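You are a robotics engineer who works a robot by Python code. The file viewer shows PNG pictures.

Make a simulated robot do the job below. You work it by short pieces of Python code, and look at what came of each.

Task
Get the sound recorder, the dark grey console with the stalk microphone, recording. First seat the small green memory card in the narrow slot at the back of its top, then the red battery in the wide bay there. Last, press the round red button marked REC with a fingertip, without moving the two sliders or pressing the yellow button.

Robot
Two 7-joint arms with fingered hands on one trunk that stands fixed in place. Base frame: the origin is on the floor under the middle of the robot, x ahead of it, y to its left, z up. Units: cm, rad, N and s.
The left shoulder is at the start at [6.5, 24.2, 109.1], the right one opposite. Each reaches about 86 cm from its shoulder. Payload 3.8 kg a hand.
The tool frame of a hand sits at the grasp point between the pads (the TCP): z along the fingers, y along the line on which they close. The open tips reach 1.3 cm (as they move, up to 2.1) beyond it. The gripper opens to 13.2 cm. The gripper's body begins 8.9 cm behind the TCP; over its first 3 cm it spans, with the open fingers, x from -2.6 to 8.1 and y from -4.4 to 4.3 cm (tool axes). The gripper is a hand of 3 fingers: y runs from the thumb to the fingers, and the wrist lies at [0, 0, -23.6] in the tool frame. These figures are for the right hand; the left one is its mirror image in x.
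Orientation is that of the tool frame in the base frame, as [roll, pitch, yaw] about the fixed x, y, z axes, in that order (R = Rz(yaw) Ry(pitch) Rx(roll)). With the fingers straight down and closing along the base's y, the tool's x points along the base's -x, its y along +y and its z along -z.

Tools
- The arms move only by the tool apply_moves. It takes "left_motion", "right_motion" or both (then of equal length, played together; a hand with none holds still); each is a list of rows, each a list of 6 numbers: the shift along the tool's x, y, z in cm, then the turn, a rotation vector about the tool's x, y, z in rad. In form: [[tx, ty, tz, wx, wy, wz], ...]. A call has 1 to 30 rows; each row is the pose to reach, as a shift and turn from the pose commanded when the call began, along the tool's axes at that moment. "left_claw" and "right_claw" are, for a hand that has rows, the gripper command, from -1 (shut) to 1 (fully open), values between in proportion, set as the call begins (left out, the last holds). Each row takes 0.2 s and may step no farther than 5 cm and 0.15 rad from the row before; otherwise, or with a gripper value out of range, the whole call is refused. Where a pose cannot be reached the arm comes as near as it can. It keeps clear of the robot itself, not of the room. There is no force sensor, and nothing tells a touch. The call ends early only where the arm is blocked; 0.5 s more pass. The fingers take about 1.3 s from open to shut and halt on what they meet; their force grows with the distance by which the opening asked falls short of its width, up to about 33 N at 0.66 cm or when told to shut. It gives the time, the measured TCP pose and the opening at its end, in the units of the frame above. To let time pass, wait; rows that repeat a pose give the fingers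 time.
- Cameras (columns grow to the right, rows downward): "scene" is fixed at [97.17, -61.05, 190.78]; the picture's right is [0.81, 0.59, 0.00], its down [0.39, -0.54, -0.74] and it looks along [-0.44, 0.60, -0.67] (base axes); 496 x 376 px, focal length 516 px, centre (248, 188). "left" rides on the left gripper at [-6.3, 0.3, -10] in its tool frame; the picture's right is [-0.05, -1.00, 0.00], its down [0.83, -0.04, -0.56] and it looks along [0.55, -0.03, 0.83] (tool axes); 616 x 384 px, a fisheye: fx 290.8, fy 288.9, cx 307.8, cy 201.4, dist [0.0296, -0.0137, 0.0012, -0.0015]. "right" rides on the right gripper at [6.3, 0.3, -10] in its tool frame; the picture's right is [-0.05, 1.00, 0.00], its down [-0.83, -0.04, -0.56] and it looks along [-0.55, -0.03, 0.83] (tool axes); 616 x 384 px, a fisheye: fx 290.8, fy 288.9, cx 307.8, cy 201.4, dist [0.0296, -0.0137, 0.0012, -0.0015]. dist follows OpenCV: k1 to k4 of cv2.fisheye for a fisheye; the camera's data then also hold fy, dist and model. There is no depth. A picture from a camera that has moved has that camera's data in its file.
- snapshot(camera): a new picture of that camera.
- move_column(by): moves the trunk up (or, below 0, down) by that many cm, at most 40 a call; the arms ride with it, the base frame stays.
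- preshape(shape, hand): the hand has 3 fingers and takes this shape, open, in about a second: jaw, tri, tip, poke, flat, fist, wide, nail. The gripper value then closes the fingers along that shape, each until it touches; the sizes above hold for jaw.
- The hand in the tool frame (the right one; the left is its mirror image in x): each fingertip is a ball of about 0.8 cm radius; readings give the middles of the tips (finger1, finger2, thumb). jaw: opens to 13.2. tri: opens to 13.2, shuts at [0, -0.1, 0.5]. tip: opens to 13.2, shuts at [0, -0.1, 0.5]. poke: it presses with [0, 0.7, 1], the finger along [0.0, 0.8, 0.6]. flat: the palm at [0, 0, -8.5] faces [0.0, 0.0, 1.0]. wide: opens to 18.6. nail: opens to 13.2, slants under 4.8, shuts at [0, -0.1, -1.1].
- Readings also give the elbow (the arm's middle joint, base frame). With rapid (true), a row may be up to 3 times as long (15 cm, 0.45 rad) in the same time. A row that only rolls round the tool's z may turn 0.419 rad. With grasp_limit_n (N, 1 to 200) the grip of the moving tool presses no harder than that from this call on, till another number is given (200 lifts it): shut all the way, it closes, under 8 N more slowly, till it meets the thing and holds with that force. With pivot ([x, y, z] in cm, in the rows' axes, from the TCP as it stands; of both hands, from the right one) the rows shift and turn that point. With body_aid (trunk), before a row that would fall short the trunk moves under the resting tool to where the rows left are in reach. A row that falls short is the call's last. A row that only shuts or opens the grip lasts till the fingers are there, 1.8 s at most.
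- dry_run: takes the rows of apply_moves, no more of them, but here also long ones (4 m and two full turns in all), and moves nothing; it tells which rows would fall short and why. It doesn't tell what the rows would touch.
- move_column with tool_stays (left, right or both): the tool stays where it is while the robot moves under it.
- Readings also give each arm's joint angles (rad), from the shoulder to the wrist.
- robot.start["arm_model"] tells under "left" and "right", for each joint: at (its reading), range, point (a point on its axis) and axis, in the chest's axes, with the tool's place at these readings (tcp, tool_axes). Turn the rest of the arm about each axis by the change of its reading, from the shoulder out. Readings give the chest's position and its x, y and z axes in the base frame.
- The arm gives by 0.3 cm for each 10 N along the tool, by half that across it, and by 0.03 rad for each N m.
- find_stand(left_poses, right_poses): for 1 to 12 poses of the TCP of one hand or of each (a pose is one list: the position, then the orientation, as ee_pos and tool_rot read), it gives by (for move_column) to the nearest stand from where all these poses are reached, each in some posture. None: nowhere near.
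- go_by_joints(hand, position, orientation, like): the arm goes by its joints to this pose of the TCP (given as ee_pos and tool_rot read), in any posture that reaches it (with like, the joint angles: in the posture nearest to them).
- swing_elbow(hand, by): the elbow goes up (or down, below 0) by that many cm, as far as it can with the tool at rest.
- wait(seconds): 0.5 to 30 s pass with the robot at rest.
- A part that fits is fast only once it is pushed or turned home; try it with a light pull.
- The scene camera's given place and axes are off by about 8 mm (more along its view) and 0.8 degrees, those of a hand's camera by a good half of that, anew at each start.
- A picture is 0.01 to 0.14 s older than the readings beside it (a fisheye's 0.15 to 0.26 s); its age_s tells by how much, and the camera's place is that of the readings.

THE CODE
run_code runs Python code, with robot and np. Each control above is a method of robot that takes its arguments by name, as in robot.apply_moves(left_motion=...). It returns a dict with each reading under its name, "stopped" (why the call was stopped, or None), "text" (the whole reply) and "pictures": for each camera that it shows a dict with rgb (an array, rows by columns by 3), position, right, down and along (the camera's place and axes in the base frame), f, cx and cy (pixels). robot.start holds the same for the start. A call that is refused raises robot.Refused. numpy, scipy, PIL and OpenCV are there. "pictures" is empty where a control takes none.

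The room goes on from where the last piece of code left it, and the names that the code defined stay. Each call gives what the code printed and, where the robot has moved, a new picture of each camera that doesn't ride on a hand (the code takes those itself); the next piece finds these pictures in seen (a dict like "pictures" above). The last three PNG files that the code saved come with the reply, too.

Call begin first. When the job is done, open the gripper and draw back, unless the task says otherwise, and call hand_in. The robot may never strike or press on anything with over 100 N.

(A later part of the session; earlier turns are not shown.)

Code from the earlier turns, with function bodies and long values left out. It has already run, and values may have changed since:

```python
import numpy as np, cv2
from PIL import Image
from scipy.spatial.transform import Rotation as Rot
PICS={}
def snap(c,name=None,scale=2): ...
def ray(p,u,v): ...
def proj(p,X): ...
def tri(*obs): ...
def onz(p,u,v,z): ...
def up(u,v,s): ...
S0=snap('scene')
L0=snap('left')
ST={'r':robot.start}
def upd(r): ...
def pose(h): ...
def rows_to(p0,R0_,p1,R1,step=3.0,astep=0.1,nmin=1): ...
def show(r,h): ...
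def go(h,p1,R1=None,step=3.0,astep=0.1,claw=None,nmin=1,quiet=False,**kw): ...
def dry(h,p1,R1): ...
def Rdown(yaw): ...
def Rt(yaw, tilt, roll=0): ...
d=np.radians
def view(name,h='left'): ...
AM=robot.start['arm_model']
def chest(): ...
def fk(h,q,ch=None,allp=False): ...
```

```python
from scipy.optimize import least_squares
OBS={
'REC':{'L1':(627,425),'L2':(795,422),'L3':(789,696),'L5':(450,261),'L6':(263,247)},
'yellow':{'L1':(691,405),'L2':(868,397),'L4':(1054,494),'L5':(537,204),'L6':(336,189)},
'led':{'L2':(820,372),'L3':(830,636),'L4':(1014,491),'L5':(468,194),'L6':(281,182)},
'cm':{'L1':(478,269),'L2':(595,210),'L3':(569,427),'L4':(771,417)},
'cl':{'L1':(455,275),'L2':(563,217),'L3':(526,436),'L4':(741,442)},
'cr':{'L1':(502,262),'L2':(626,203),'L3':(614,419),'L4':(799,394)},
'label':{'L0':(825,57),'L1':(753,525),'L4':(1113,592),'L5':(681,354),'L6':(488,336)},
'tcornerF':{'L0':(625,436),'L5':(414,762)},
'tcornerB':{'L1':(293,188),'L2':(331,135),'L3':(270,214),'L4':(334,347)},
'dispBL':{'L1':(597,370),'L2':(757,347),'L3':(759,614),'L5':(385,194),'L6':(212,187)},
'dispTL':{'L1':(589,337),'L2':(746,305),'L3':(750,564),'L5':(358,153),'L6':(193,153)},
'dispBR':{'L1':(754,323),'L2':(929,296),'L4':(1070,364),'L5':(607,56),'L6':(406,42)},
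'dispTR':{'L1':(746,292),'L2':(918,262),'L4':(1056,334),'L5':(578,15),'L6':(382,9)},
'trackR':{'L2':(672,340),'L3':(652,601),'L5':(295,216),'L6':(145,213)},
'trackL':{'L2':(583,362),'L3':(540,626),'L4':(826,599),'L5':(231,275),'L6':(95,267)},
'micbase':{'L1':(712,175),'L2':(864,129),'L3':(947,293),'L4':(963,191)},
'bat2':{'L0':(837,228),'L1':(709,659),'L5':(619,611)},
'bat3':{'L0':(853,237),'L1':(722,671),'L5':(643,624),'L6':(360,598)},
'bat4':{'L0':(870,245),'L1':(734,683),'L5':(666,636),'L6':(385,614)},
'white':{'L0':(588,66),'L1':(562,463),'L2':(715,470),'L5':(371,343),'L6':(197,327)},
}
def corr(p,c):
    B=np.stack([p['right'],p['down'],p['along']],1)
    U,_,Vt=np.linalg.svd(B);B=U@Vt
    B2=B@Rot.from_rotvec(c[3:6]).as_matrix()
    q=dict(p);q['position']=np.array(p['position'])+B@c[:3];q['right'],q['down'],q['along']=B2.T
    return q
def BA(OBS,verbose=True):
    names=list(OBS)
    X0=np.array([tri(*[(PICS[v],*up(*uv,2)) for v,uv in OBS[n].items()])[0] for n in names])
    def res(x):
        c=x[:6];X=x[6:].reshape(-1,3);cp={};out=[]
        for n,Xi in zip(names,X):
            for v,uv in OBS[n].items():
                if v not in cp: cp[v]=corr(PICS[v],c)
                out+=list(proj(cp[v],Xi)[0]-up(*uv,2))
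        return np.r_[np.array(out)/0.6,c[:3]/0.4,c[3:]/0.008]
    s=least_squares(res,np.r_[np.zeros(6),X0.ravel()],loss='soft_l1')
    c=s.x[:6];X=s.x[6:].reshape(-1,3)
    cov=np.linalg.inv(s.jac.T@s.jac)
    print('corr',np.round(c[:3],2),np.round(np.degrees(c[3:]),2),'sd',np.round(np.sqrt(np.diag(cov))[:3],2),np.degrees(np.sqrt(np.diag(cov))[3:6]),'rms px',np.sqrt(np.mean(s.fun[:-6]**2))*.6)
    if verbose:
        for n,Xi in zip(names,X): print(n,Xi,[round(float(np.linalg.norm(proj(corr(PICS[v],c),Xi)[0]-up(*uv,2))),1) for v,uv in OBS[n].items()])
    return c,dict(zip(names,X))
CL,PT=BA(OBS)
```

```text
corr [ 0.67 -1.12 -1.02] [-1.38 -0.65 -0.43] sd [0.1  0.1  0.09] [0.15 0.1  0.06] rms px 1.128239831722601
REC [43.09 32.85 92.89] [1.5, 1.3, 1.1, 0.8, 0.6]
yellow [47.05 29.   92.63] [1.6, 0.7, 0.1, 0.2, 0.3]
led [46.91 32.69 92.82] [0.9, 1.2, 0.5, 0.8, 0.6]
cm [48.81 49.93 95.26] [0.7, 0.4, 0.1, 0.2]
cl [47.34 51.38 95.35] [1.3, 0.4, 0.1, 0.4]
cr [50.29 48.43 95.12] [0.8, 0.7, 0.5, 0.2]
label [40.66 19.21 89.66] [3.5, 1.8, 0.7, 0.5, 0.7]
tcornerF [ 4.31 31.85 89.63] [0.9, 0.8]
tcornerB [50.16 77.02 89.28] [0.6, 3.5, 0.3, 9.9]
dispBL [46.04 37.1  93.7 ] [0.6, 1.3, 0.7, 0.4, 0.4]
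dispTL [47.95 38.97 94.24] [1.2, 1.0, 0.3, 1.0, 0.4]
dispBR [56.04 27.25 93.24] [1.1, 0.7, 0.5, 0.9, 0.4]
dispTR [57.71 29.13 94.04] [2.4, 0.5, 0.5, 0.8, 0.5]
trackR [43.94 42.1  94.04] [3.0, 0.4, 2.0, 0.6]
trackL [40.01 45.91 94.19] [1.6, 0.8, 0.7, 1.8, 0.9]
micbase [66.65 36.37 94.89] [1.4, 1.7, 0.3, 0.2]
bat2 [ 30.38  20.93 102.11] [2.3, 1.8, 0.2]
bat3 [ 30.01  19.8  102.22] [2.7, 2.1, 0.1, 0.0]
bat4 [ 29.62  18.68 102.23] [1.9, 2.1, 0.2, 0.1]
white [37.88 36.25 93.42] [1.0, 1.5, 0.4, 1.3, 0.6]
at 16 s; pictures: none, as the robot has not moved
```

```python
def drop(OBS,vs=(),ns=()):
    o={n:{v:uv for v,uv in OBS[n].items() if v not in vs} for n in OBS if n not in ns}
    return {n:x for n,x in o.items() if len(x)>=2}
for vs in [(),('L0',),('L1',),('L0','L1')]:
    print(vs); c,_=BA(drop(OBS,vs,('tcornerB',)),verbose=(len(vs)==2))
P,Rm=pose('left'); p=PICS['L6']
tips=np.array(ST['r']['left_fingertips'])@Rm.T+P
print(proj(p,tips)*2+.5, proj(corr(p,c),tips)*2+.5)
print((np.array(p['position'])-P)@Rm)
for k,p in PICS.items(): print(k,p['position'],p['age_s'])
```

```text
()
corr [ 0.68 -1.17 -1.02] [-1.39 -0.69 -0.44] sd [0.1  0.1  0.09] [0.15 0.1  0.06] rms px 0.8177901311123756
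('L0',)
corr [ 0.84 -1.23 -0.46] [-1.88 -0.93 -0.23] sd [0.1  0.1  0.15] [0.14 0.1  0.08] rms px 0.6066635009483087
('L1',)
corr [ 0.55 -0.45 -0.68] [-0.07 -0.41 -0.32] sd [0.11 0.12 0.08] [0.17 0.12 0.04] rms px 0.4560418329477389
('L0', 'L1')
corr [ 0.64 -0.59 -0.59] [-0.33 -0.55 -0.29] sd [0.12 0.14 0.14] [0.25 0.13 0.08] rms px 0.4314440090504649
REC [43.14 32.92 92.39] [0.5, 0.4, 0.2, 0.4]
yellow [47.1  29.03 92.22] [0.4, 0.2, 0.5, 0.4]
led [46.98 32.75 92.43] [0.1, 0.4, 0.6, 0.6, 0.3]
cm [48.85 49.94 95.1 ] [0.5, 0.2, 0.4]
cl [47.4  51.38 95.16] [0.8, 0.4, 0.6]
cr [50.31 48.45 94.95] [1.0, 0.8, 0.5]
label [40.72 19.17 89.09] [0.1, 0.4, 0.3]
dispBL [46.1  37.15 93.31] [0.2, 0.2, 0.1, 0.1]
dispTL [48.   39.03 93.91] [0.9, 0.4, 0.5, 0.4]
dispBR [56.1  27.25 92.98] [1.3, 0.4, 1.0, 0.2]
dispTR [57.76 29.14 93.83] [0.4, 0.5, 0.4, 0.4]
trackR [44.01 42.14 93.67] [2.1, 0.3, 1.3, 0.2]
trackL [40.12 45.96 93.78] [0.8, 0.6, 0.5, 0.9, 0.3]
micbase [66.52 36.42 94.9 ] [0.4, 0.1, 0.5]
bat3 [ 29.84  19.76 101.67] [0.1, 0.1]
bat4 [ 29.45  18.64 101.67] [0.3, 0.2]
white [37.94 36.27 93.04] [0.7, 0.6, 1.1]
[[276.8  311.62]
 [299.92 401.79]
 [926.84 388.71]] [[272.9  337.02]
 [296.52 420.23]
 [897.87 411.78]]
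[ -6.23   0.14 -10.1 ]
L1 [ 35.45  32.1  138.6 ] 0.242
L0 [ 37.67  34.6  133.4 ] 0.239
L2 [ 29.87  40.3  125.04] 0.244
L3 [ 45.44  46.83 120.96] 0.221
L4 [ 40.21  57.98 121.23] 0.224
L5 [ 41.48  24.54 122.84] 0.229
L6 [ 40.56  12.87 121.22] 0.232
at 16 s; pictures: none, as the robot has not moved
```

```python
from PIL import ImageDraw
def crop(name,cx,cy,w=60,s=8,gamma=1.0,pts=None,grid=10,h=None):
    # cx,cy in original px
    p=PICS[name] if isinstance(name,str) else name
    h=h or w
    x0=int(round(cx-w/2));y0=int(round(cy-h/2))
    im=Image.fromarray((255*(p['rgb']/255.)**gamma).astype(np.uint8)).crop((x0,y0,x0+w,y0+h)).resize((w*s,h*s),Image.BICUBIC)
    dr=ImageDraw.Draw(im)
    if grid:
        for x in range((x0//grid+1)*grid,x0+w,grid):
            X=(x-x0+.5)*s; dr.line([X,0,X,8],fill=(255,255,0)); dr.text((X+2,8),str(x),fill=(255,255,0))
            for y in range((y0//grid+1)*grid,y0+h,grid):
                Y=(y-y0+.5)*s; dr.ellipse([X-1,Y-1,X+1,Y+1],fill=(0,255,255))
        for y in range((y0//grid+1)*grid,y0+h,grid):
            Y=(y-y0+.5)*s; dr.line([0,Y,8,Y],fill=(255,255,0)); dr.text((10,Y-5),str(y),fill=(255,255,0))
    if pts is not None:
        for poly in pts:
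            q=[((u-x0+.5)*s,(v-y0+.5)*s) for u,v in poly]
            if len(q)==1: dr.ellipse([q[0][0]-3,q[0][1]-3,q[0][0]+3,q[0][1]+3],outline=(255,0,255))
            else: dr.line(q,fill=(255,0,255),width=1)
    return im
def sheet(ims,fn,cols=None):
    cols=cols or len(ims); rows=(len(ims)+cols-1)//cols
    W=max(i.width for i in ims);H=max(i.height for i in ims)
    S=Image.new('RGB',(W*cols,H*rows))
    for k,i in enumerate(ims): S.paste(i,((k%cols)*W,(k//cols)*H))
    S.save(fn)
sheet([crop('L0',416,37,80,6),crop('L4',557,302,80,6),crop('L5',347,188,80,6),crop('L6',253,181,80,6)],'a.png',2)
sheet([crop('L2',410,78,80,6,.6),crop('L3',443,177,80,6,.6),crop('L4',478,128,80,6,.6)],'b.png',3)
sheet([crop('L6',150,190,100,6),crop('L6',460,215,100,6)],'c.png',2)
```

```text
at 16 s; pictures: a.png, b.png, c.png
```

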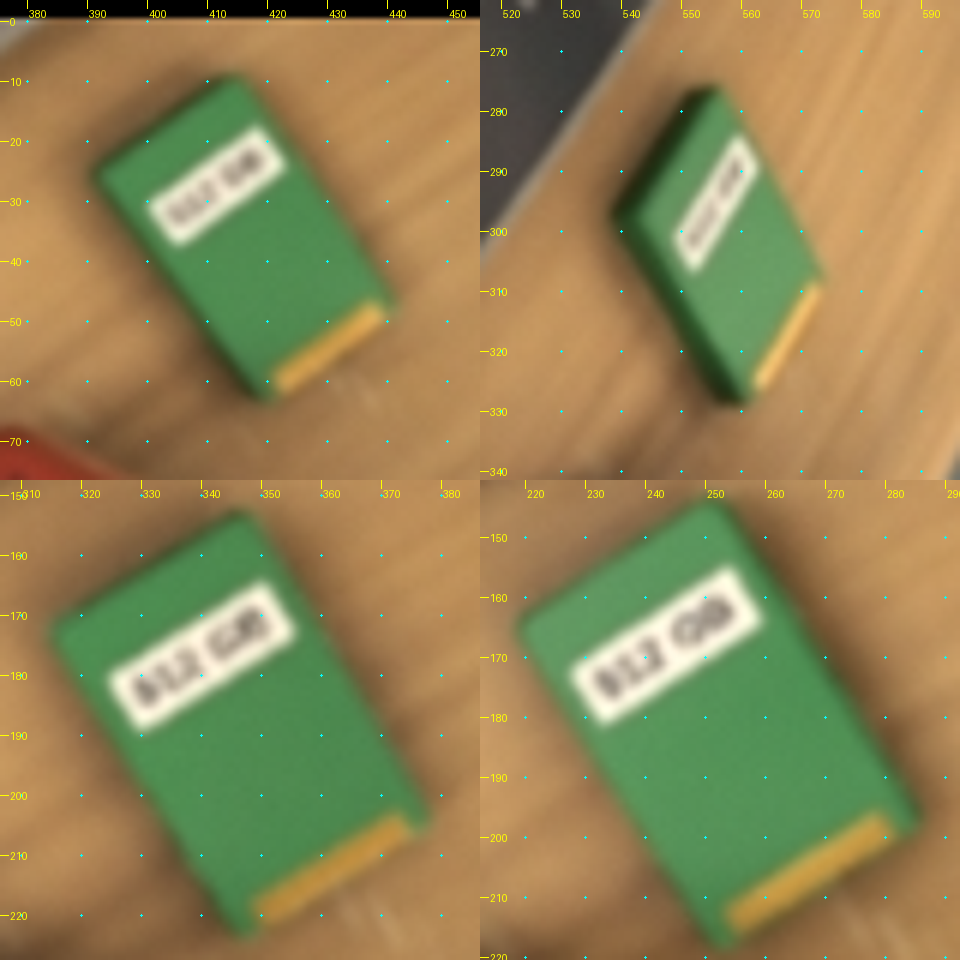

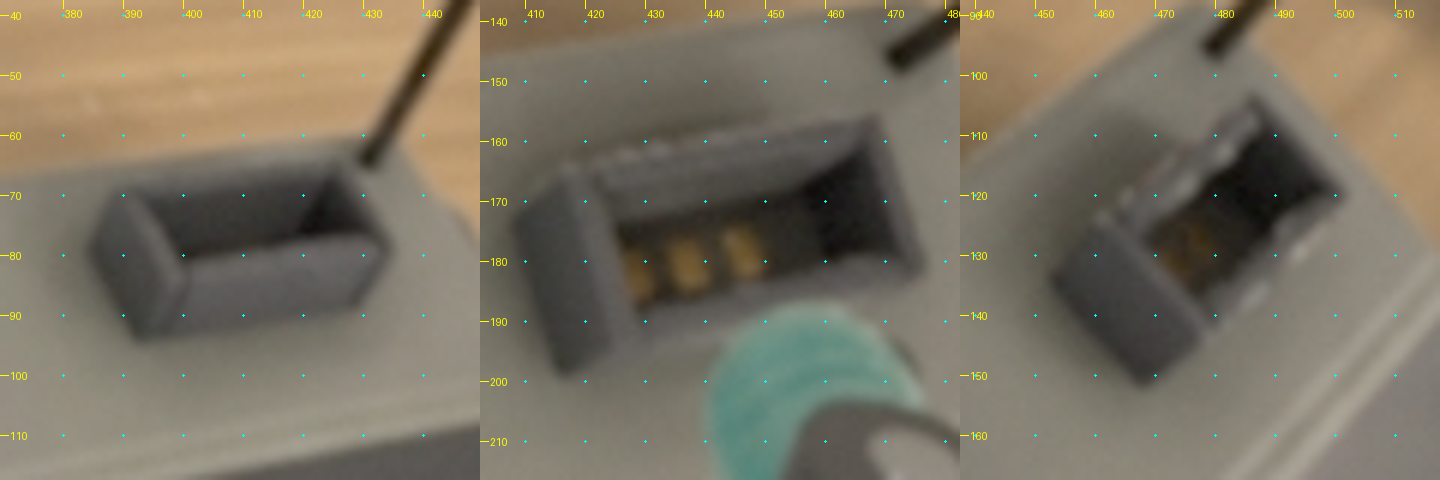

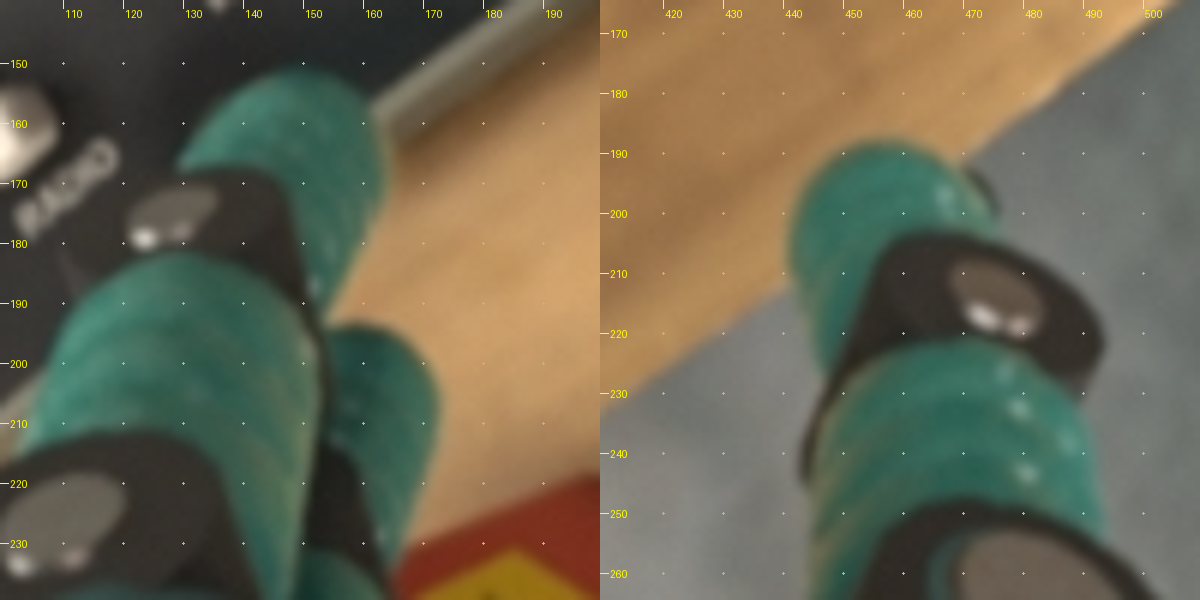

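```python
O={n:{v:up(*uv,2) for v,uv in o.items()} for n,o in drop(OBS,('L1',),('tcornerB',)).items()}
O['tcornerB']={'L2':up(331,135,2),'L3':up(270,214,2)}
O.update({
'labTL':{'L0':(399.7,30.5),'L4':(548.5,301),'L5':(324,180.5),'L6':(227,172.3)},
'labTR':{'L0':(418.3,17.2),'L4':(559.8,283.3),'L5':(350.5,164),'L6':(254.3,154.5)},
'labBR':{'L0':(423.5,24.3),'L4':(563.3,289),'L5':(356,173),'L6':(260,164)},
'labBL':{'L0':(405,37.7),'L4':(552.2,307),'L5':(329.8,189.7),'L6':(233,181.7)},
'cTL':{'L0':(390.5,25.5),'L4':(542.5,297.5),'L5':(314.3,172.5),'L6':(218.3,164.3)},
'cTR':{'L0':(415,8),'L4':(556.5,275.5),'L5':(347,151.7),'L6':(251,142)},
'cBR':{'L0':(441.7,47),'L4':(574.3,307.5),'L5':(378.7,204.3),'L6':(286.5,197.5)},
'cBL':{'L0':(419,64),'L4':(561.5,329),'L5':(346.7,224.7),'L6':(252.5,219.5)},
'sBL':{'L2':(389,68.7),'L3':(416.5,163.7),'L4':(460.5,123)},
'sBR':{'L2':(426.5,64.5),'L3':(468.5,155.5),'L4':(486.5,103)},
'sFR':{'L2':(435,78),'L3':(476.5,182.5),'L4':(502,119.5)},
'sFL':{'L2':(399,84),'L4':(477.5,144)},
'sFLb':{'L2':(392.5,94.7),'L3':(416,199.5),'L4':(468,152)},
'sBLb':{'L2':(383.8,78.5),'L3':(408,173),'L4':(452,133.5)},
})
TIPS_T=np.array([[-1.22,7.38,0.5],[1.22,7.38,0.5],[0,-7.49,0.4]]); TIPS_UV=np.array([[148,167.5],[157.7,209],[456.5,204.5]])
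CAMT={'position':np.array([-6.3,0.3,-10.]),'f':290.8,'fy':288.9,'cx':307.8,'cy':201.4,'dist':L0['dist'],'model':'fisheye'}
# camera in the tool frame, from the start reading
P_,R_=np.array(robot.start['left_ee_pos']),Rot.from_euler('xyz',robot.start['left_tool_rot']).as_matrix()
print((L0['position']-P_)@R_,L0['right']@R_,L0['down']@R_,L0['along']@R_)
for k in ['right','down','along']: CAMT[k]=L0[k]@R_
def BA(O,verbose=True,tips=True,posesd=(0.04,0.001)):
    names=list(O); views=sorted({v for n in O for v in O[n]})
    X0=np.array([tri(*[(PICS[v],*uv) for v,uv in O[n].items()])[0] for n in names])
    idx={v:[i for i,n in enumerate(names) if v in O[n]] for v in views}
    uvs={v:np.array([O[names[i]][v] for i in idx[v]]) for v in views}
    nv=len(views)
    def res(x):
        c=x[:6];dv=x[6:6+6*nv].reshape(-1,6);X=x[6+6*nv:].reshape(-1,3);out=[]
        for v,e in zip(views,dv):
            out.append(((proj(corr(PICS[v],c+e),X[idx[v]])-uvs[v])/0.5).ravel())
        t=((proj(corr(CAMT,c),TIPS_T)-TIPS_UV)/1.0).ravel()*(1 if tips else 0)
        return np.r_[np.concatenate(out),t,(dv[:,:3]/posesd[0]).ravel(),(dv[:,3:]/posesd[1]).ravel(),c[:3]/0.5,c[3:]/0.008]
    s=least_squares(res,np.r_[np.zeros(6+6*nv),X0.ravel()],loss='soft_l1',f_scale=2)
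    c=s.x[:6];X=s.x[6+6*nv:].reshape(-1,3);dv=dict(zip(views,s.x[6:6+6*nv].reshape(-1,6)))
    cov=np.linalg.inv(s.jac.T@s.jac); n=sum(2*len(i) for i in idx.values())
    print('corr',np.round(c[:3],2),np.round(np.degrees(c[3:]),2),'sd',np.round(np.sqrt(np.diag(cov))[:3],2),np.degrees(np.sqrt(np.diag(cov))[3:6]),'rms px',np.sqrt(np.mean(s.fun[:n]**2))*.5,'cost',s.cost)
    print('tips res',(proj(corr(CAMT,c),TIPS_T)-TIPS_UV).ravel())
    if verbose:
        for v in views: print(v,dv[v][:3],np.degrees(dv[v][3:]))
        for n,Xi in zip(names,X): print(n,Xi,[round(float(np.linalg.norm(proj(corr(PICS[v],c+dv[v]),Xi)[0]-uv)),1) for v,uv in O[n].items()])
    return c,dict(zip(names,X)),dv
BA(O,False,False)
CL,PT,DV=BA(O)
```

```text
[ -6.36   0.22 -10.02] [-0.05 -1.    0.  ] [ 0.83 -0.04 -0.55] [ 0.55 -0.03  0.83]
corr [ 0.22 -0.3  -0.61] [ 0.07  0.   -0.26] sd [0.17 0.13 0.12] [0.18 0.12 0.08] rms px 0.353651210220059 cost 58.55981629580002
tips res [-4.06 -0.87 -2.71  0.74  0.53  0.14]
corr [ 0.14 -0.33 -0.76] [-0.03  0.02 -0.29] sd [0.05 0.05 0.06] [0.18 0.11 0.07] rms px 0.354568021547207 cost 61.245176261888005
tips res [-1.11 -0.66 -0.04  0.58  0.49  0.22]
L0 [ 0.02  0.02 -0.  ] [-0.02  0.04  0.01]
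L2 [-0.03  0.01  0.  ] [-0.01 -0.03  0.01]
L3 [ 0.   -0.07 -0.01] [ 0.06  0.   -0.04]
L4 [ 0.03 -0.    0.03] [-0.   -0.01  0.04]
L5 [0.02 0.02 0.04] [-0.03  0.04 -0.05]
L6 [-0.03  0.   -0.03] [ 0.01 -0.04  0.02]
REC [42.97 33.05 92.53] [0.2, 0.2, 0.1, 0.1]
yellow [46.89 29.15 92.51] [0.1, 0.2, 0.6, 0.5]
led [46.79 32.87 92.63] [0.3, 0.1, 0.3, 0.5, 0.3]
cm [48.68 50.1  95.19] [0.5, 0.1, 0.4]
cl [47.23 51.55 95.24] [0.6, 0.4, 0.6]
cr [50.15 48.61 95.08] [0.8, 0.7, 0.6]
label [40.55 19.3  89.47] [0.8, 0.6, 0.4, 0.6]
tcornerF [ 4.42 31.77 88.74] [0.1, 0.1]
dispBL [45.91 37.28 93.44] [0.2, 0.3, 0.2, 0.2]
dispTL [47.81 39.17 94.04] [1.1, 0.5, 0.3, 0.4]
dispBR [55.83 27.39 93.39] [1.0, 0.4, 0.9, 0.3]
dispTR [57.48 29.27 94.23] [0.2, 0.4, 0.5, 0.4]
trackR [43.83 42.29 93.72] [2.2, 0.3, 1.0, 0.0]
trackL [39.94 46.11 93.76] [0.7, 0.7, 0.7, 0.8, 0.4]
micbase [66.38 36.51 95.2 ] [0.4, 0.2, 0.4]
bat2 [ 30.13  21.1  101.88] [0.1, 0.1]
bat3 [ 29.73  19.98 101.93] [0.1, 0.2, 0.1]
bat4 [ 29.4   18.86 102.03] [0.3, 0.4, 0.3]
white [37.77 36.38 93.11] [0.6, 0.3, 0.6, 0.8]
tcornerB [50.5  78.41 87.86] [0.1, 0.1]
labTL [39.72 21.11 89.41] [0.2, 0.1, 0.1, 0.2]
labTR [42.34 18.48 89.46] [0.1, 0.1, 0.1, 0.1]
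labBR [41.43 17.59 89.54] [0.3, 0.1, 0.2, 0.1]
labBL [38.79 20.18 89.46] [0.1, 0.1, 0.0, 0.1]
cTL [40.35 22.43 89.17] [0.8, 0.6, 0.2, 0.3]
cTR [43.65 19.19 89.34] [0.3, 0.6, 0.3, 0.1]
cBR [38.39 13.86 89.25] [0.5, 0.1, 0.3, 0.1]
cBL [35.06 17.13 89.27] [0.8, 0.8, 0.3, 0.3]
sBL [59.19 41.93 97.15] [0.7, 0.6, 0.8]
sBR [63.49 37.4  97.13] [0.4, 0.2, 0.2]
sFR [61.12 35.67 97.58] [0.2, 0.7, 0.6]
sFL [57.04 39.84 97.23] [0.9, 0.7]
sFLb [56.87 39.93 95.11] [0.3, 0.3, 0.5]
sBLb [58.86 41.97 95.17] [0.2, 0.7, 0.9]
at 16 s; pictures: none, as the robot has not moved
```

```python
def cam(n): return corr(PICS[n],CL+DV.get(n,np.zeros(6)))
sheet([crop('L0',410,106,110,5),crop('L5',315,285,130,5),crop('L6',210,280,130,5)],'a.png',3)
sheet([crop('L2',298,100,130,6,.6,h=100),crop('L3',285,208,150,6,.6,h=120),crop('L4',388,205,150,6,.6,h=140),crop('L5',95,56,130,6,.6,h=120)],'b.png',2)
```

```text
at 16 s; pictures: a.png, b.png
```

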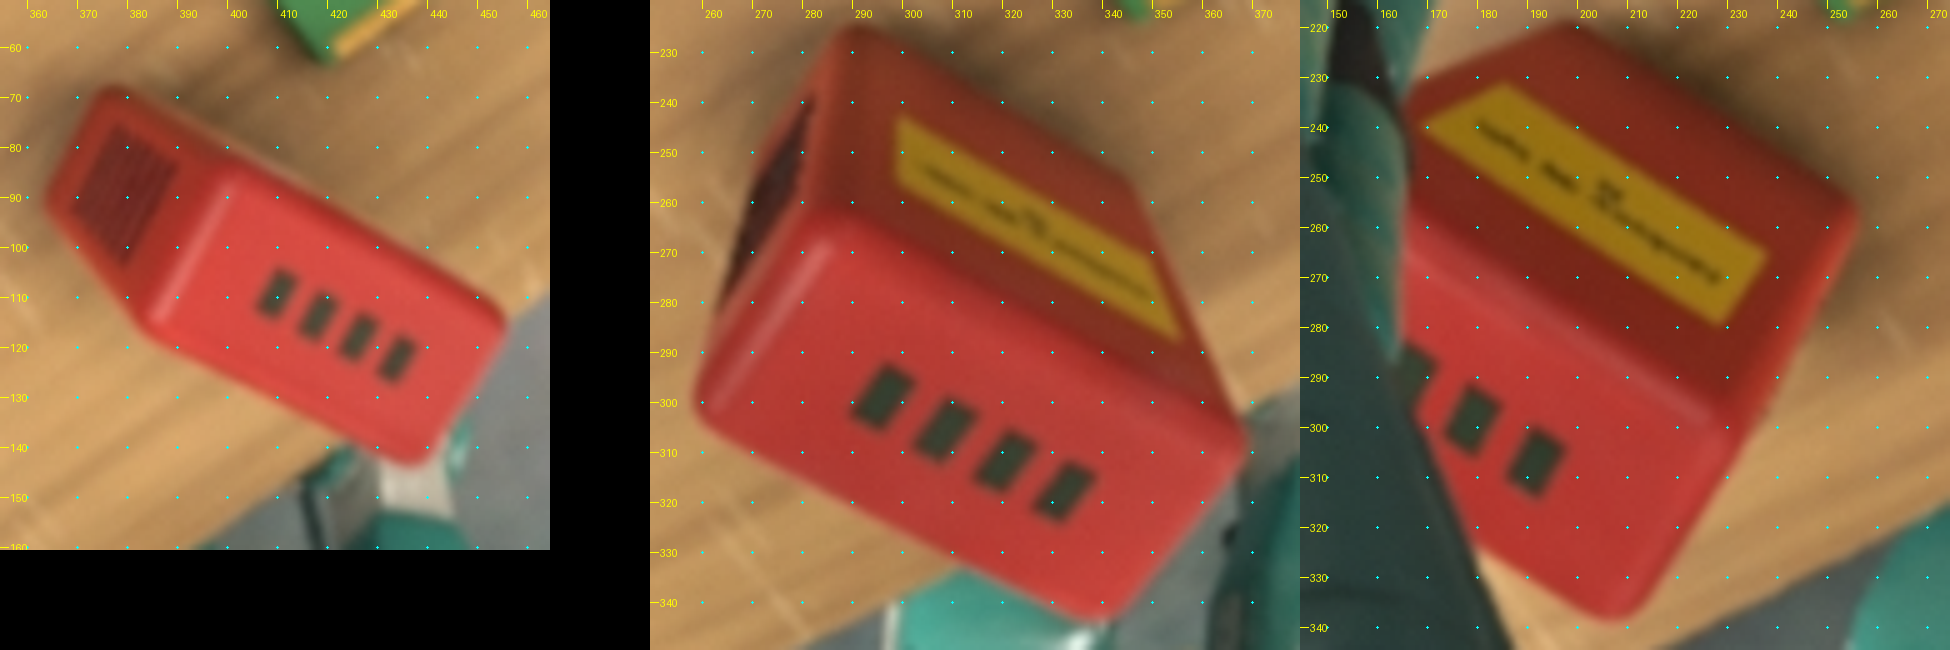

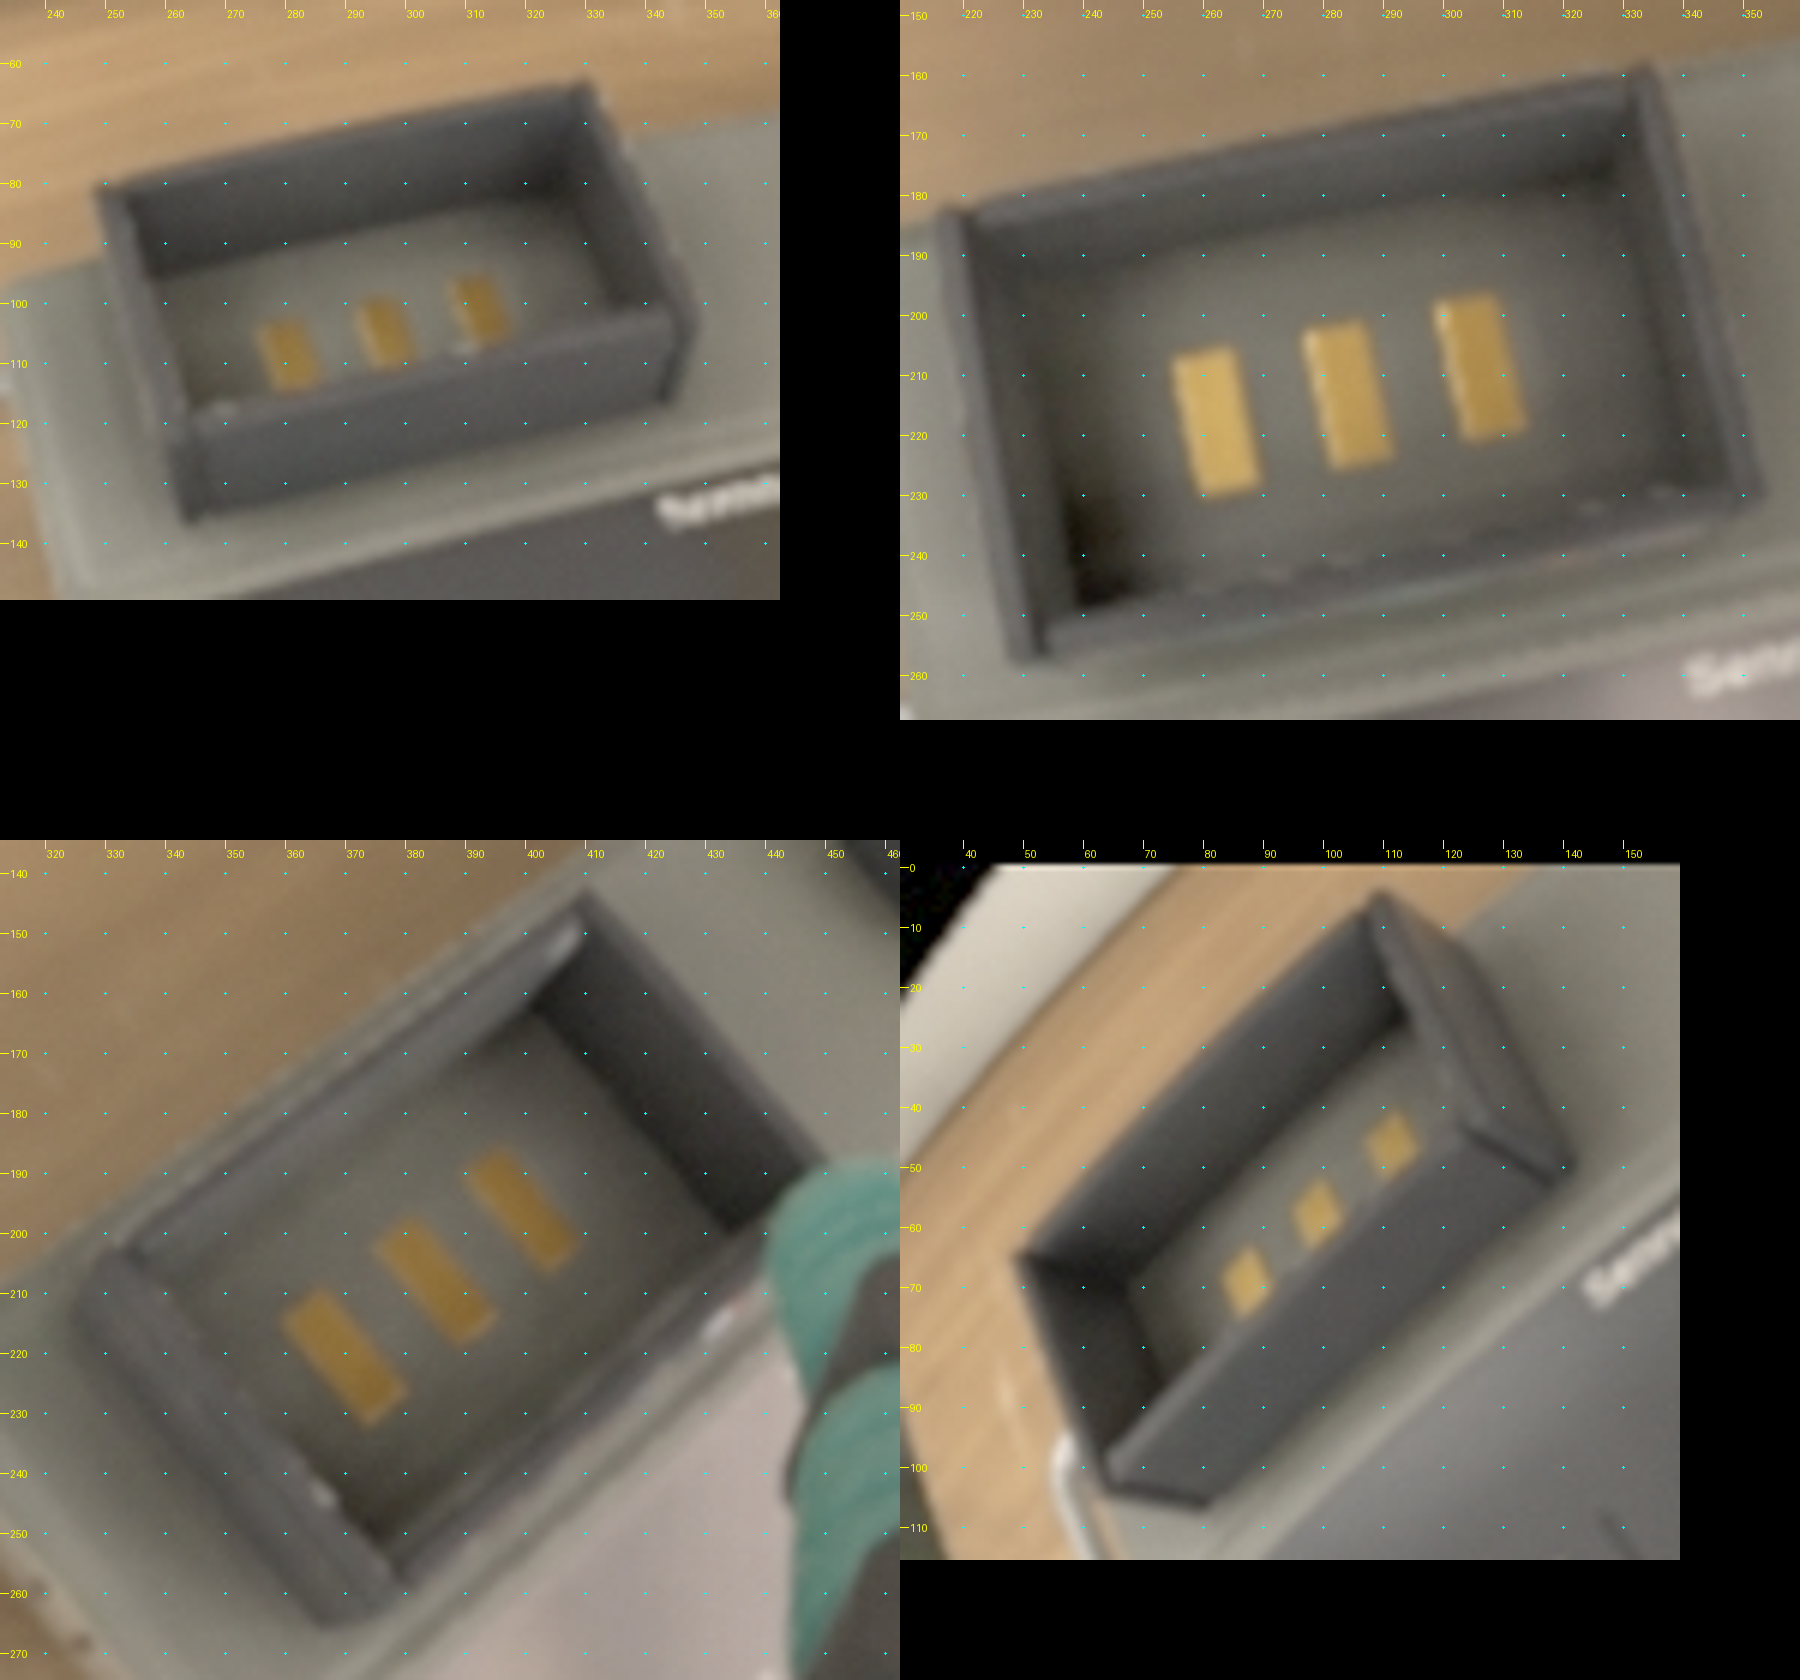

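```python
O.update({
'bBL':{'L2':(247.7,80),'L3':(215,182),'L4':(329.5,202),'L5':(47.5,64.5)},
'bBR':{'L2':(331,62.3),'L3':(335.5,157.5),'L4':(410.5,142),'L5':(110,2.5)},
'bFL':{'L2':(260,124),'L3':(227.5,258.5),'L4':(378,262.5),'L5':(63,103)},
'bFR':{'L2':(349,103),'L3':(354.5,232),'L5':(128,43)},
'bFLb':{'L2':(262.5,137.3),'L4':(366,267),'L5':(80.5,107.5)},
'bFRb':{'L2':(345,116.5),'L5':(143,50)},
'bat1':{'L0':(410,109.3),'L5':(296,299)},
'bat2':{'L0':(418,113.8),'L5':(308.5,305.7)},
'bat3':{'L0':(426,118.2),'L5':(320.5,311.8),'L6':(179.3,298.7)},
'bat4':{'L0':(434,122.5),'L5':(332.5,317.8),'L6':(191.7,307)},
'yl1':{'L5':(299,242),'L6':(185.5,230.5)},
'yl2':{'L5':(349.5,271),'L6':(238.5,265)},
'yl3':{'L5':(356.5,289),'L6':(228.5,280)},
'yl4':{'L5':(298.5,256.5),'L6':(168,239)},
})
for k in ['cl','cm','cr']: O[k].pop('L2',None)
CL,PT,DV=BA(O,False)
th=d(45); A=np.array([np.cos(th),np.sin(th),0]);B=np.array([-np.sin(th),np.cos(th),0]);Z=np.array([0,0,1.])
def ab(X): X=np.array(X);return np.array([X@A,X@B,X[2]])
def xy(a,b,z): return a*A+b*B+z*Z
for n,X in PT.items(): print(n,X,ab(X),[round(float(np.linalg.norm(proj(cam(v),X)[0]-uv)),1) for v,uv in O[n].items()])
for v,pp in [('L5',[(256,302),(341,347),(371,307),(285,260)]),('L0',[(381,116),(440,147),(459,114),(400,82)])]:
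    print([onz(cam(v),*q,101.6) for q in pp])
print([onz(cam('L6'),*q,88.2) for q in [(198,217),(258,255)]],[onz(cam('L5'),*q,88.2) for q in [(289,222),(346,255)]],[onz(cam('L0'),*q,88.2) for q in [(375,66),(362,90)]])
```

```text
corr [ 0.16 -0.27 -0.75] [ 0.17 -0.01 -0.31] sd [0.05 0.05 0.06] [0.17 0.1  0.07] rms px 0.37404545983130755 cost 79.35952977094297
tips res [-1.28 -1.01 -0.29  0.34  0.4   0.03]
REC [43.03 33.07 92.56] [53.81 -7.04 92.56] [0.2, 0.2, 0.1, 0.1]
yellow [46.94 29.18 92.53] [ 53.83 -12.56  92.53] [0.2, 0.3, 0.6, 0.5]
led [46.84 32.9  92.67] [56.39 -9.86 92.67] [0.4, 0.2, 0.4, 0.5, 0.3]
cm [48.75 50.08 94.94] [69.88  0.94 94.94] [0.1, 0.1]
cl [47.29 51.53 94.92] [69.88  3.   94.92] [0.2, 0.3]
cr [50.27 48.54 94.67] [69.87 -1.22 94.67] [0.0, 0.0]
label [40.61 19.32 89.45] [ 42.38 -15.05  89.45] [0.8, 0.6, 0.4, 0.6]
tcornerF [ 4.4  31.79 88.56] [25.59 19.36 88.56] [0.2, 0.1]
dispBL [45.96 37.3  93.5 ] [58.87 -6.13 93.5 ] [0.1, 0.4, 0.3, 0.1]
dispTL [47.85 39.18 94.13] [61.54 -6.13 94.13] [1.1, 0.4, 0.3, 0.5]
dispBR [55.89 27.42 93.44] [ 58.91 -20.13  93.44] [1.0, 0.2, 0.8, 0.2]
dispTR [57.53 29.31 94.29] [ 61.4  -19.96  94.29] [0.1, 0.5, 0.6, 0.4]
trackR [43.88 42.28 93.8 ] [60.93 -1.13 93.8 ] [2.1, 0.2, 0.9, 0.1]
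trackL [39.98 46.12 93.8 ] [60.88  4.34 93.8 ] [0.5, 0.3, 0.4, 0.6, 0.4]
micbase [66.42 36.51 95.26] [ 72.78 -21.15  95.26] [0.2, 0.2, 0.4]
bat2 [ 30.16  21.17 101.95] [ 36.3   -6.36 101.95] [0.2, 0.2]
bat3 [ 29.74  20.03 101.9 ] [ 35.19  -6.87 101.9 ] [0.1, 0.1, 0.0]
bat4 [ 29.38  18.9  101.97] [ 34.14  -7.41 101.97] [0.1, 0.0, 0.0]
white [37.83 36.4  93.14] [52.49 -1.01 93.14] [0.6, 0.5, 0.6, 0.9]
tcornerB [50.53 78.22 88.11] [91.05 19.58 88.11] [0.1, 0.1]
labTL [39.78 21.14 89.4 ] [ 43.07 -13.18  89.4 ] [0.3, 0.1, 0.1, 0.2]
labTR [42.41 18.5  89.44] [ 43.07 -16.9   89.44] [0.1, 0.1, 0.1, 0.1]
labBR [41.5  17.61 89.52] [ 41.79 -16.89  89.52] [0.3, 0.1, 0.3, 0.1]
labBL [38.86 20.2  89.44] [ 41.76 -13.19  89.44] [0.2, 0.1, 0.1, 0.1]
cTL [40.41 22.45 89.16] [ 44.45 -12.7   89.16] [0.7, 0.6, 0.3, 0.3]
cTR [43.71 19.22 89.34] [ 44.5  -17.32  89.34] [0.4, 0.6, 0.3, 0.1]
cBR [38.45 13.87 89.22] [ 37.   -17.38  89.22] [0.5, 0.1, 0.2, 0.2]
cBL [35.13 17.15 89.23] [ 36.96 -12.71  89.23] [0.7, 0.8, 0.2, 0.4]
sBL [59.23 41.92 97.19] [ 71.52 -12.24  97.19] [0.4, 0.5, 0.7]
sBR [63.52 37.41 97.18] [ 71.37 -18.47  97.18] [0.2, 0.1, 0.1]
sFR [61.15 35.68 97.64] [ 68.47 -18.01  97.64] [0.3, 0.9, 0.7]
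sFL [57.1  39.84 97.25] [ 68.54 -12.2   97.25] [1.1, 0.9]
sFLb [56.91 39.93 95.16] [ 68.48 -12.    95.16] [0.2, 0.5, 0.5]
sBLb [58.91 41.97 95.21] [ 71.34 -11.98  95.21] [0.2, 1.0, 0.8]
bBL [47.41 56.02 98.57] [73.13  6.09 98.57] [0.6, 0.4, 1.0, 0.3]
bBR [54.83 48.65 98.33] [73.18 -4.37 98.33] [0.4, 0.0, 0.5, 0.3]
bFL [42.81 51.43 98.43] [66.64  6.09 98.43] [0.8, 1.3, 0.8, 2.0]
bFR [50.07 44.03 98.38] [66.54 -4.28 98.38] [0.4, 1.0, 1.1]
bFLb [42.79 51.58 95.02] [66.73  6.22 95.02] [0.3, 1.0, 0.8]
bFRb [50.24 44.11 95.12] [66.72 -4.33 95.12] [0.0, 0.0]
bat1 [ 30.61  22.32 102.05] [ 37.43  -5.86 102.05] [0.1, 0.1]
yl1 [33.48 22.71 95.16] [39.73 -7.61 95.16] [0.1, 0.1]
yl2 [31.42 16.82 95.17] [ 34.11 -10.33  95.17] [0.0, 0.0]
yl3 [31.34 16.81 99.33] [ 34.04 -10.28  99.33] [0.3, 0.3]
yl4 [33.4  22.72 99.21] [39.68 -7.56 99.21] [0.7, 0.7]
[array([ 29.29,  25.5 , 101.6 ]), array([ 26.15,  17.19, 101.6 ]), array([ 30.81,  15.75, 101.6 ]), array([ 33.64,  23.87, 101.6 ])]
[array([ 29.29,  25.53, 101.6 ]), array([ 26.15,  17.06, 101.6 ]), array([ 30.84,  15.57, 101.6 ]), array([ 33.59,  23.93, 101.6 ])]
[array([33.63, 23.94, 88.2 ]), array([30.79, 15.75, 88.2 ])] [array([33.68, 24.07, 88.2 ]), array([30.95, 15.98, 88.2 ])] [array([33.69, 23.95, 88.2 ]), array([29.6 , 25.54, 88.2 ])]
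at 16 s; pictures: none, as the robot has not moved
```

```python
def eul(R): return [float(x) for x in Rot.from_matrix(R).as_euler('xyz')]
def RtR(yaw,tilt): return Rt(yaw,tilt,np.pi)   # right hand: camera on the forward/top side
def iks(h,P,R,n=30,ch=None,seed=0):
    rg=np.array(AM[h]['range']);rng=np.random.default_rng(seed);out=[]
    for k in range(n):
        q0=rng.uniform(rg[:,0],rg[:,1])
        def f(q):
            p,r=fk(h,q,ch);return np.r_[p-P,20*Rot.from_matrix(r@R.T).as_rotvec()]
        s=least_squares(f,q0,bounds=(rg[:,0],rg[:,1]),max_nfev=60)
        if s.cost<1e-3: out.append(s.x)
    return out
pick=xy(42.2,-15.03,89.6); ins=xy(69.4,-15.15,100.3)
for h,Rf in [('left',Rt),('right',RtR)]:
    for nm,P,R in [('pick',pick,Rf(d(45),0)),('ins',ins,Rf(d(45),d(90)))]:
        print(h,nm,robot.find_stand(**{h+'_poses':[list(map(float,P))+eul(R)]})['text'])
        for q in iks(h,P,R,14):
            pts=fk(h,q,allp=True)[2]; print('   ',q,'elbow',ab(pts[3]),'wrist',ab(pts[5]))
```

```text
left pick by: 0.0
    [ 2.5   1.29 -2.11  2.22 -1.29  1.08  0.43] elbow [ 50.74  10.3  126.66] wrist [ 42.2  -15.03 113.23]
    [-0.57  2.53  0.99  2.08 -1.17  1.08  0.32] elbow [ 48.03  11.26 126.25] wrist [ 42.2  -15.03 113.23]
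    [-0.53  2.55  0.94  2.08 -1.15  1.05  0.31] elbow [ 47.6   11.08 126.93] wrist [ 42.22 -14.97 113.24]
    [-0.51  2.56  0.92  2.08 -1.14  1.04  0.3 ] elbow [ 47.37  10.9  127.28] wrist [ 42.2  -15.   113.23]
solution.py:74: UserWarning: Gimbal lock detected. Setting third angle to zero since it is not possible to uniquely determine all angles.
left ins by: 0.0
    [ 2.19  1.17 -2.18  2.07 -2.82  1.91  0.77] elbow [ 53.07   6.25 119.88] wrist [ 45.77 -15.15 100.3 ]
    [ 1.66  1.27 -1.49  2.08 -0.   -1.97 -2.78] elbow [ 54.73  11.54 110.41] wrist [ 45.77 -15.14 100.31]
    [ 1.5   1.25 -1.29  2.08 -0.09 -1.97 -2.9 ] elbow [ 54.6   12.5  107.55] wrist [ 45.77 -15.14 100.31]
    [ 0.79  0.33 -0.04  2.05 -0.9  -1.35  2.34] elbow [37.54  6.51 81.38] wrist [ 45.77 -15.14 100.31]
right pick by: None
    [ 2.15  0.14 -1.36  1.26 -1.45  1.52 -0.78] elbow [ 19.15 -34.04 114.29] wrist [ 42.2  -15.02 113.23]
    [ 2.22  0.16 -1.45  1.26 -1.35  1.45 -0.8 ] elbow [ 19.03 -33.69 116.26] wrist [ 42.2  -15.02 113.23]
    [ 2.21  0.15 -1.43  1.26 -1.38  1.46 -0.79] elbow [ 19.06 -33.79 115.82] wrist [ 42.2  -15.02 113.23]
    [ 2.26  0.16 -1.5   1.27  1.84 -1.4   2.34] elbow [ 18.95 -33.39 117.37] wrist [ 42.2  -15.04 113.23]
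right ins by: 0.0
    [ 1.62 -0.2  -0.85  0.92  2.69  0.5  -0.35] elbow [ 18.33 -26.7   97.49] wrist [ 45.77 -15.14 100.3 ]
    [ 1.89 -0.07 -1.36  0.93 -0.33 -0.62 -2.93] elbow [ 19.97 -29.7  104.44] wrist [ 45.77 -15.16 100.3 ]
    [ 1.86 -0.08 -1.29  0.93 -0.35 -0.61 -3.  ] elbow [ 19.77 -29.59 103.4 ] wrist [ 45.77 -15.16 100.3 ]
    [ 1.59 -0.23 -0.78  0.92 -0.46 -0.48  2.71] elbow [ 18.12 -25.99  96.81] wrist [ 45.77 -15.16 100.3 ]
    [ 1.87 -0.08 -1.31  0.93 -0.34 -0.61 -2.97] elbow [ 19.84 -29.64 103.75] wrist [ 45.77 -15.16 100.3 ]
    [ 1.5  -0.34 -0.54  0.91  2.67  0.41 -0.74] elbow [ 17.41 -22.96  94.93] wrist [ 45.77 -15.14 100.3 ]
at 16 s; pictures: scene
```

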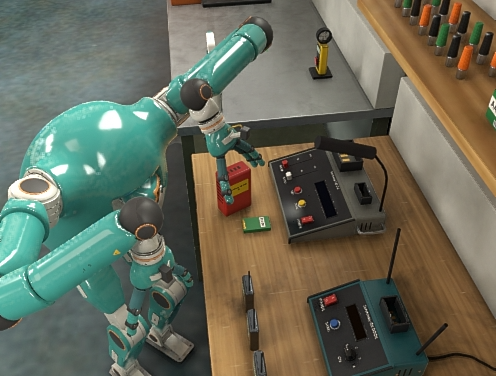

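```python
go('left',[40,26,115],Rt(d(10),d(28)))
go('left',[38,48,118],Rt(d(10),d(40)))
import warnings; warnings.filterwarnings('ignore')
for t in [0,5,10]:
  for dz in [0,10]:
    print(t,dz,robot.find_stand(right_poses=[list(map(float,pick+dz*Z))+eul(RtR(d(45),d(t)))])['text'])
dry('right',pick+20*Z,RtR(d(45),0))
```

```text
t 17.4 left pos [40.04, 26.0, 114.94] rot [-3.138, 0.495, -2.968] w 13.17 stopped None J [-0.311, 2.164, 1.529, 2.115, -1.258, 1.686, -0.311] elbow [16.08, 49.4, 126.46]
t 19.4 left pos [37.98, 47.84, 117.84] rot [3.141, 0.699, -2.967] w 13.17 stopped None J [-0.232, 1.618, 1.548, 2.011, -1.508, 1.789, -0.972] elbow [5.51, 56.32, 114.13]
0 0 by: 0.0
0 10 by: 0.0
5 0 by: 0.0
5 10 by: 0.0
10 0 by: 0.0
10 10 by: 0.0
every row is in reach
right fingertips at the last pose, as now bent (base frame): [[46.6, 14.7, 109.2], [44.9, 13.0, 109.2], [35.2, 24.4, 109.3]]
at 19 s; pictures: scene
```

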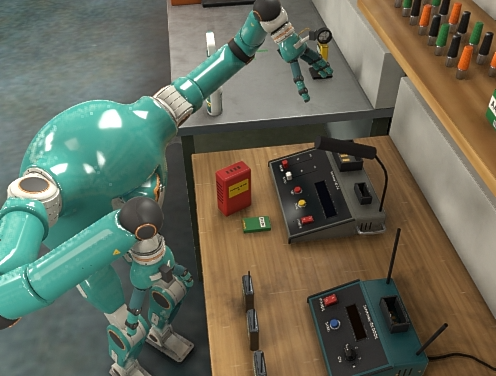

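```python
go('left',[38,48,122],Rt(d(-5),d(65)))
view('L7')
PICS['S0']=S0
sheet([crop('S0',300,195,190,7,.7,h=130)],'a.png')
```

```text
t 20.9 left pos [37.84, 48.21, 122.42] rot [-3.136, 1.129, 3.063] w 13.17 stopped None J [-0.131, 1.379, 1.604, 2.082, -1.477, 1.466, -1.293] elbow [2.16, 56.59, 107.18]
at 21 s; pictures: scene, L7.png, a.png
```

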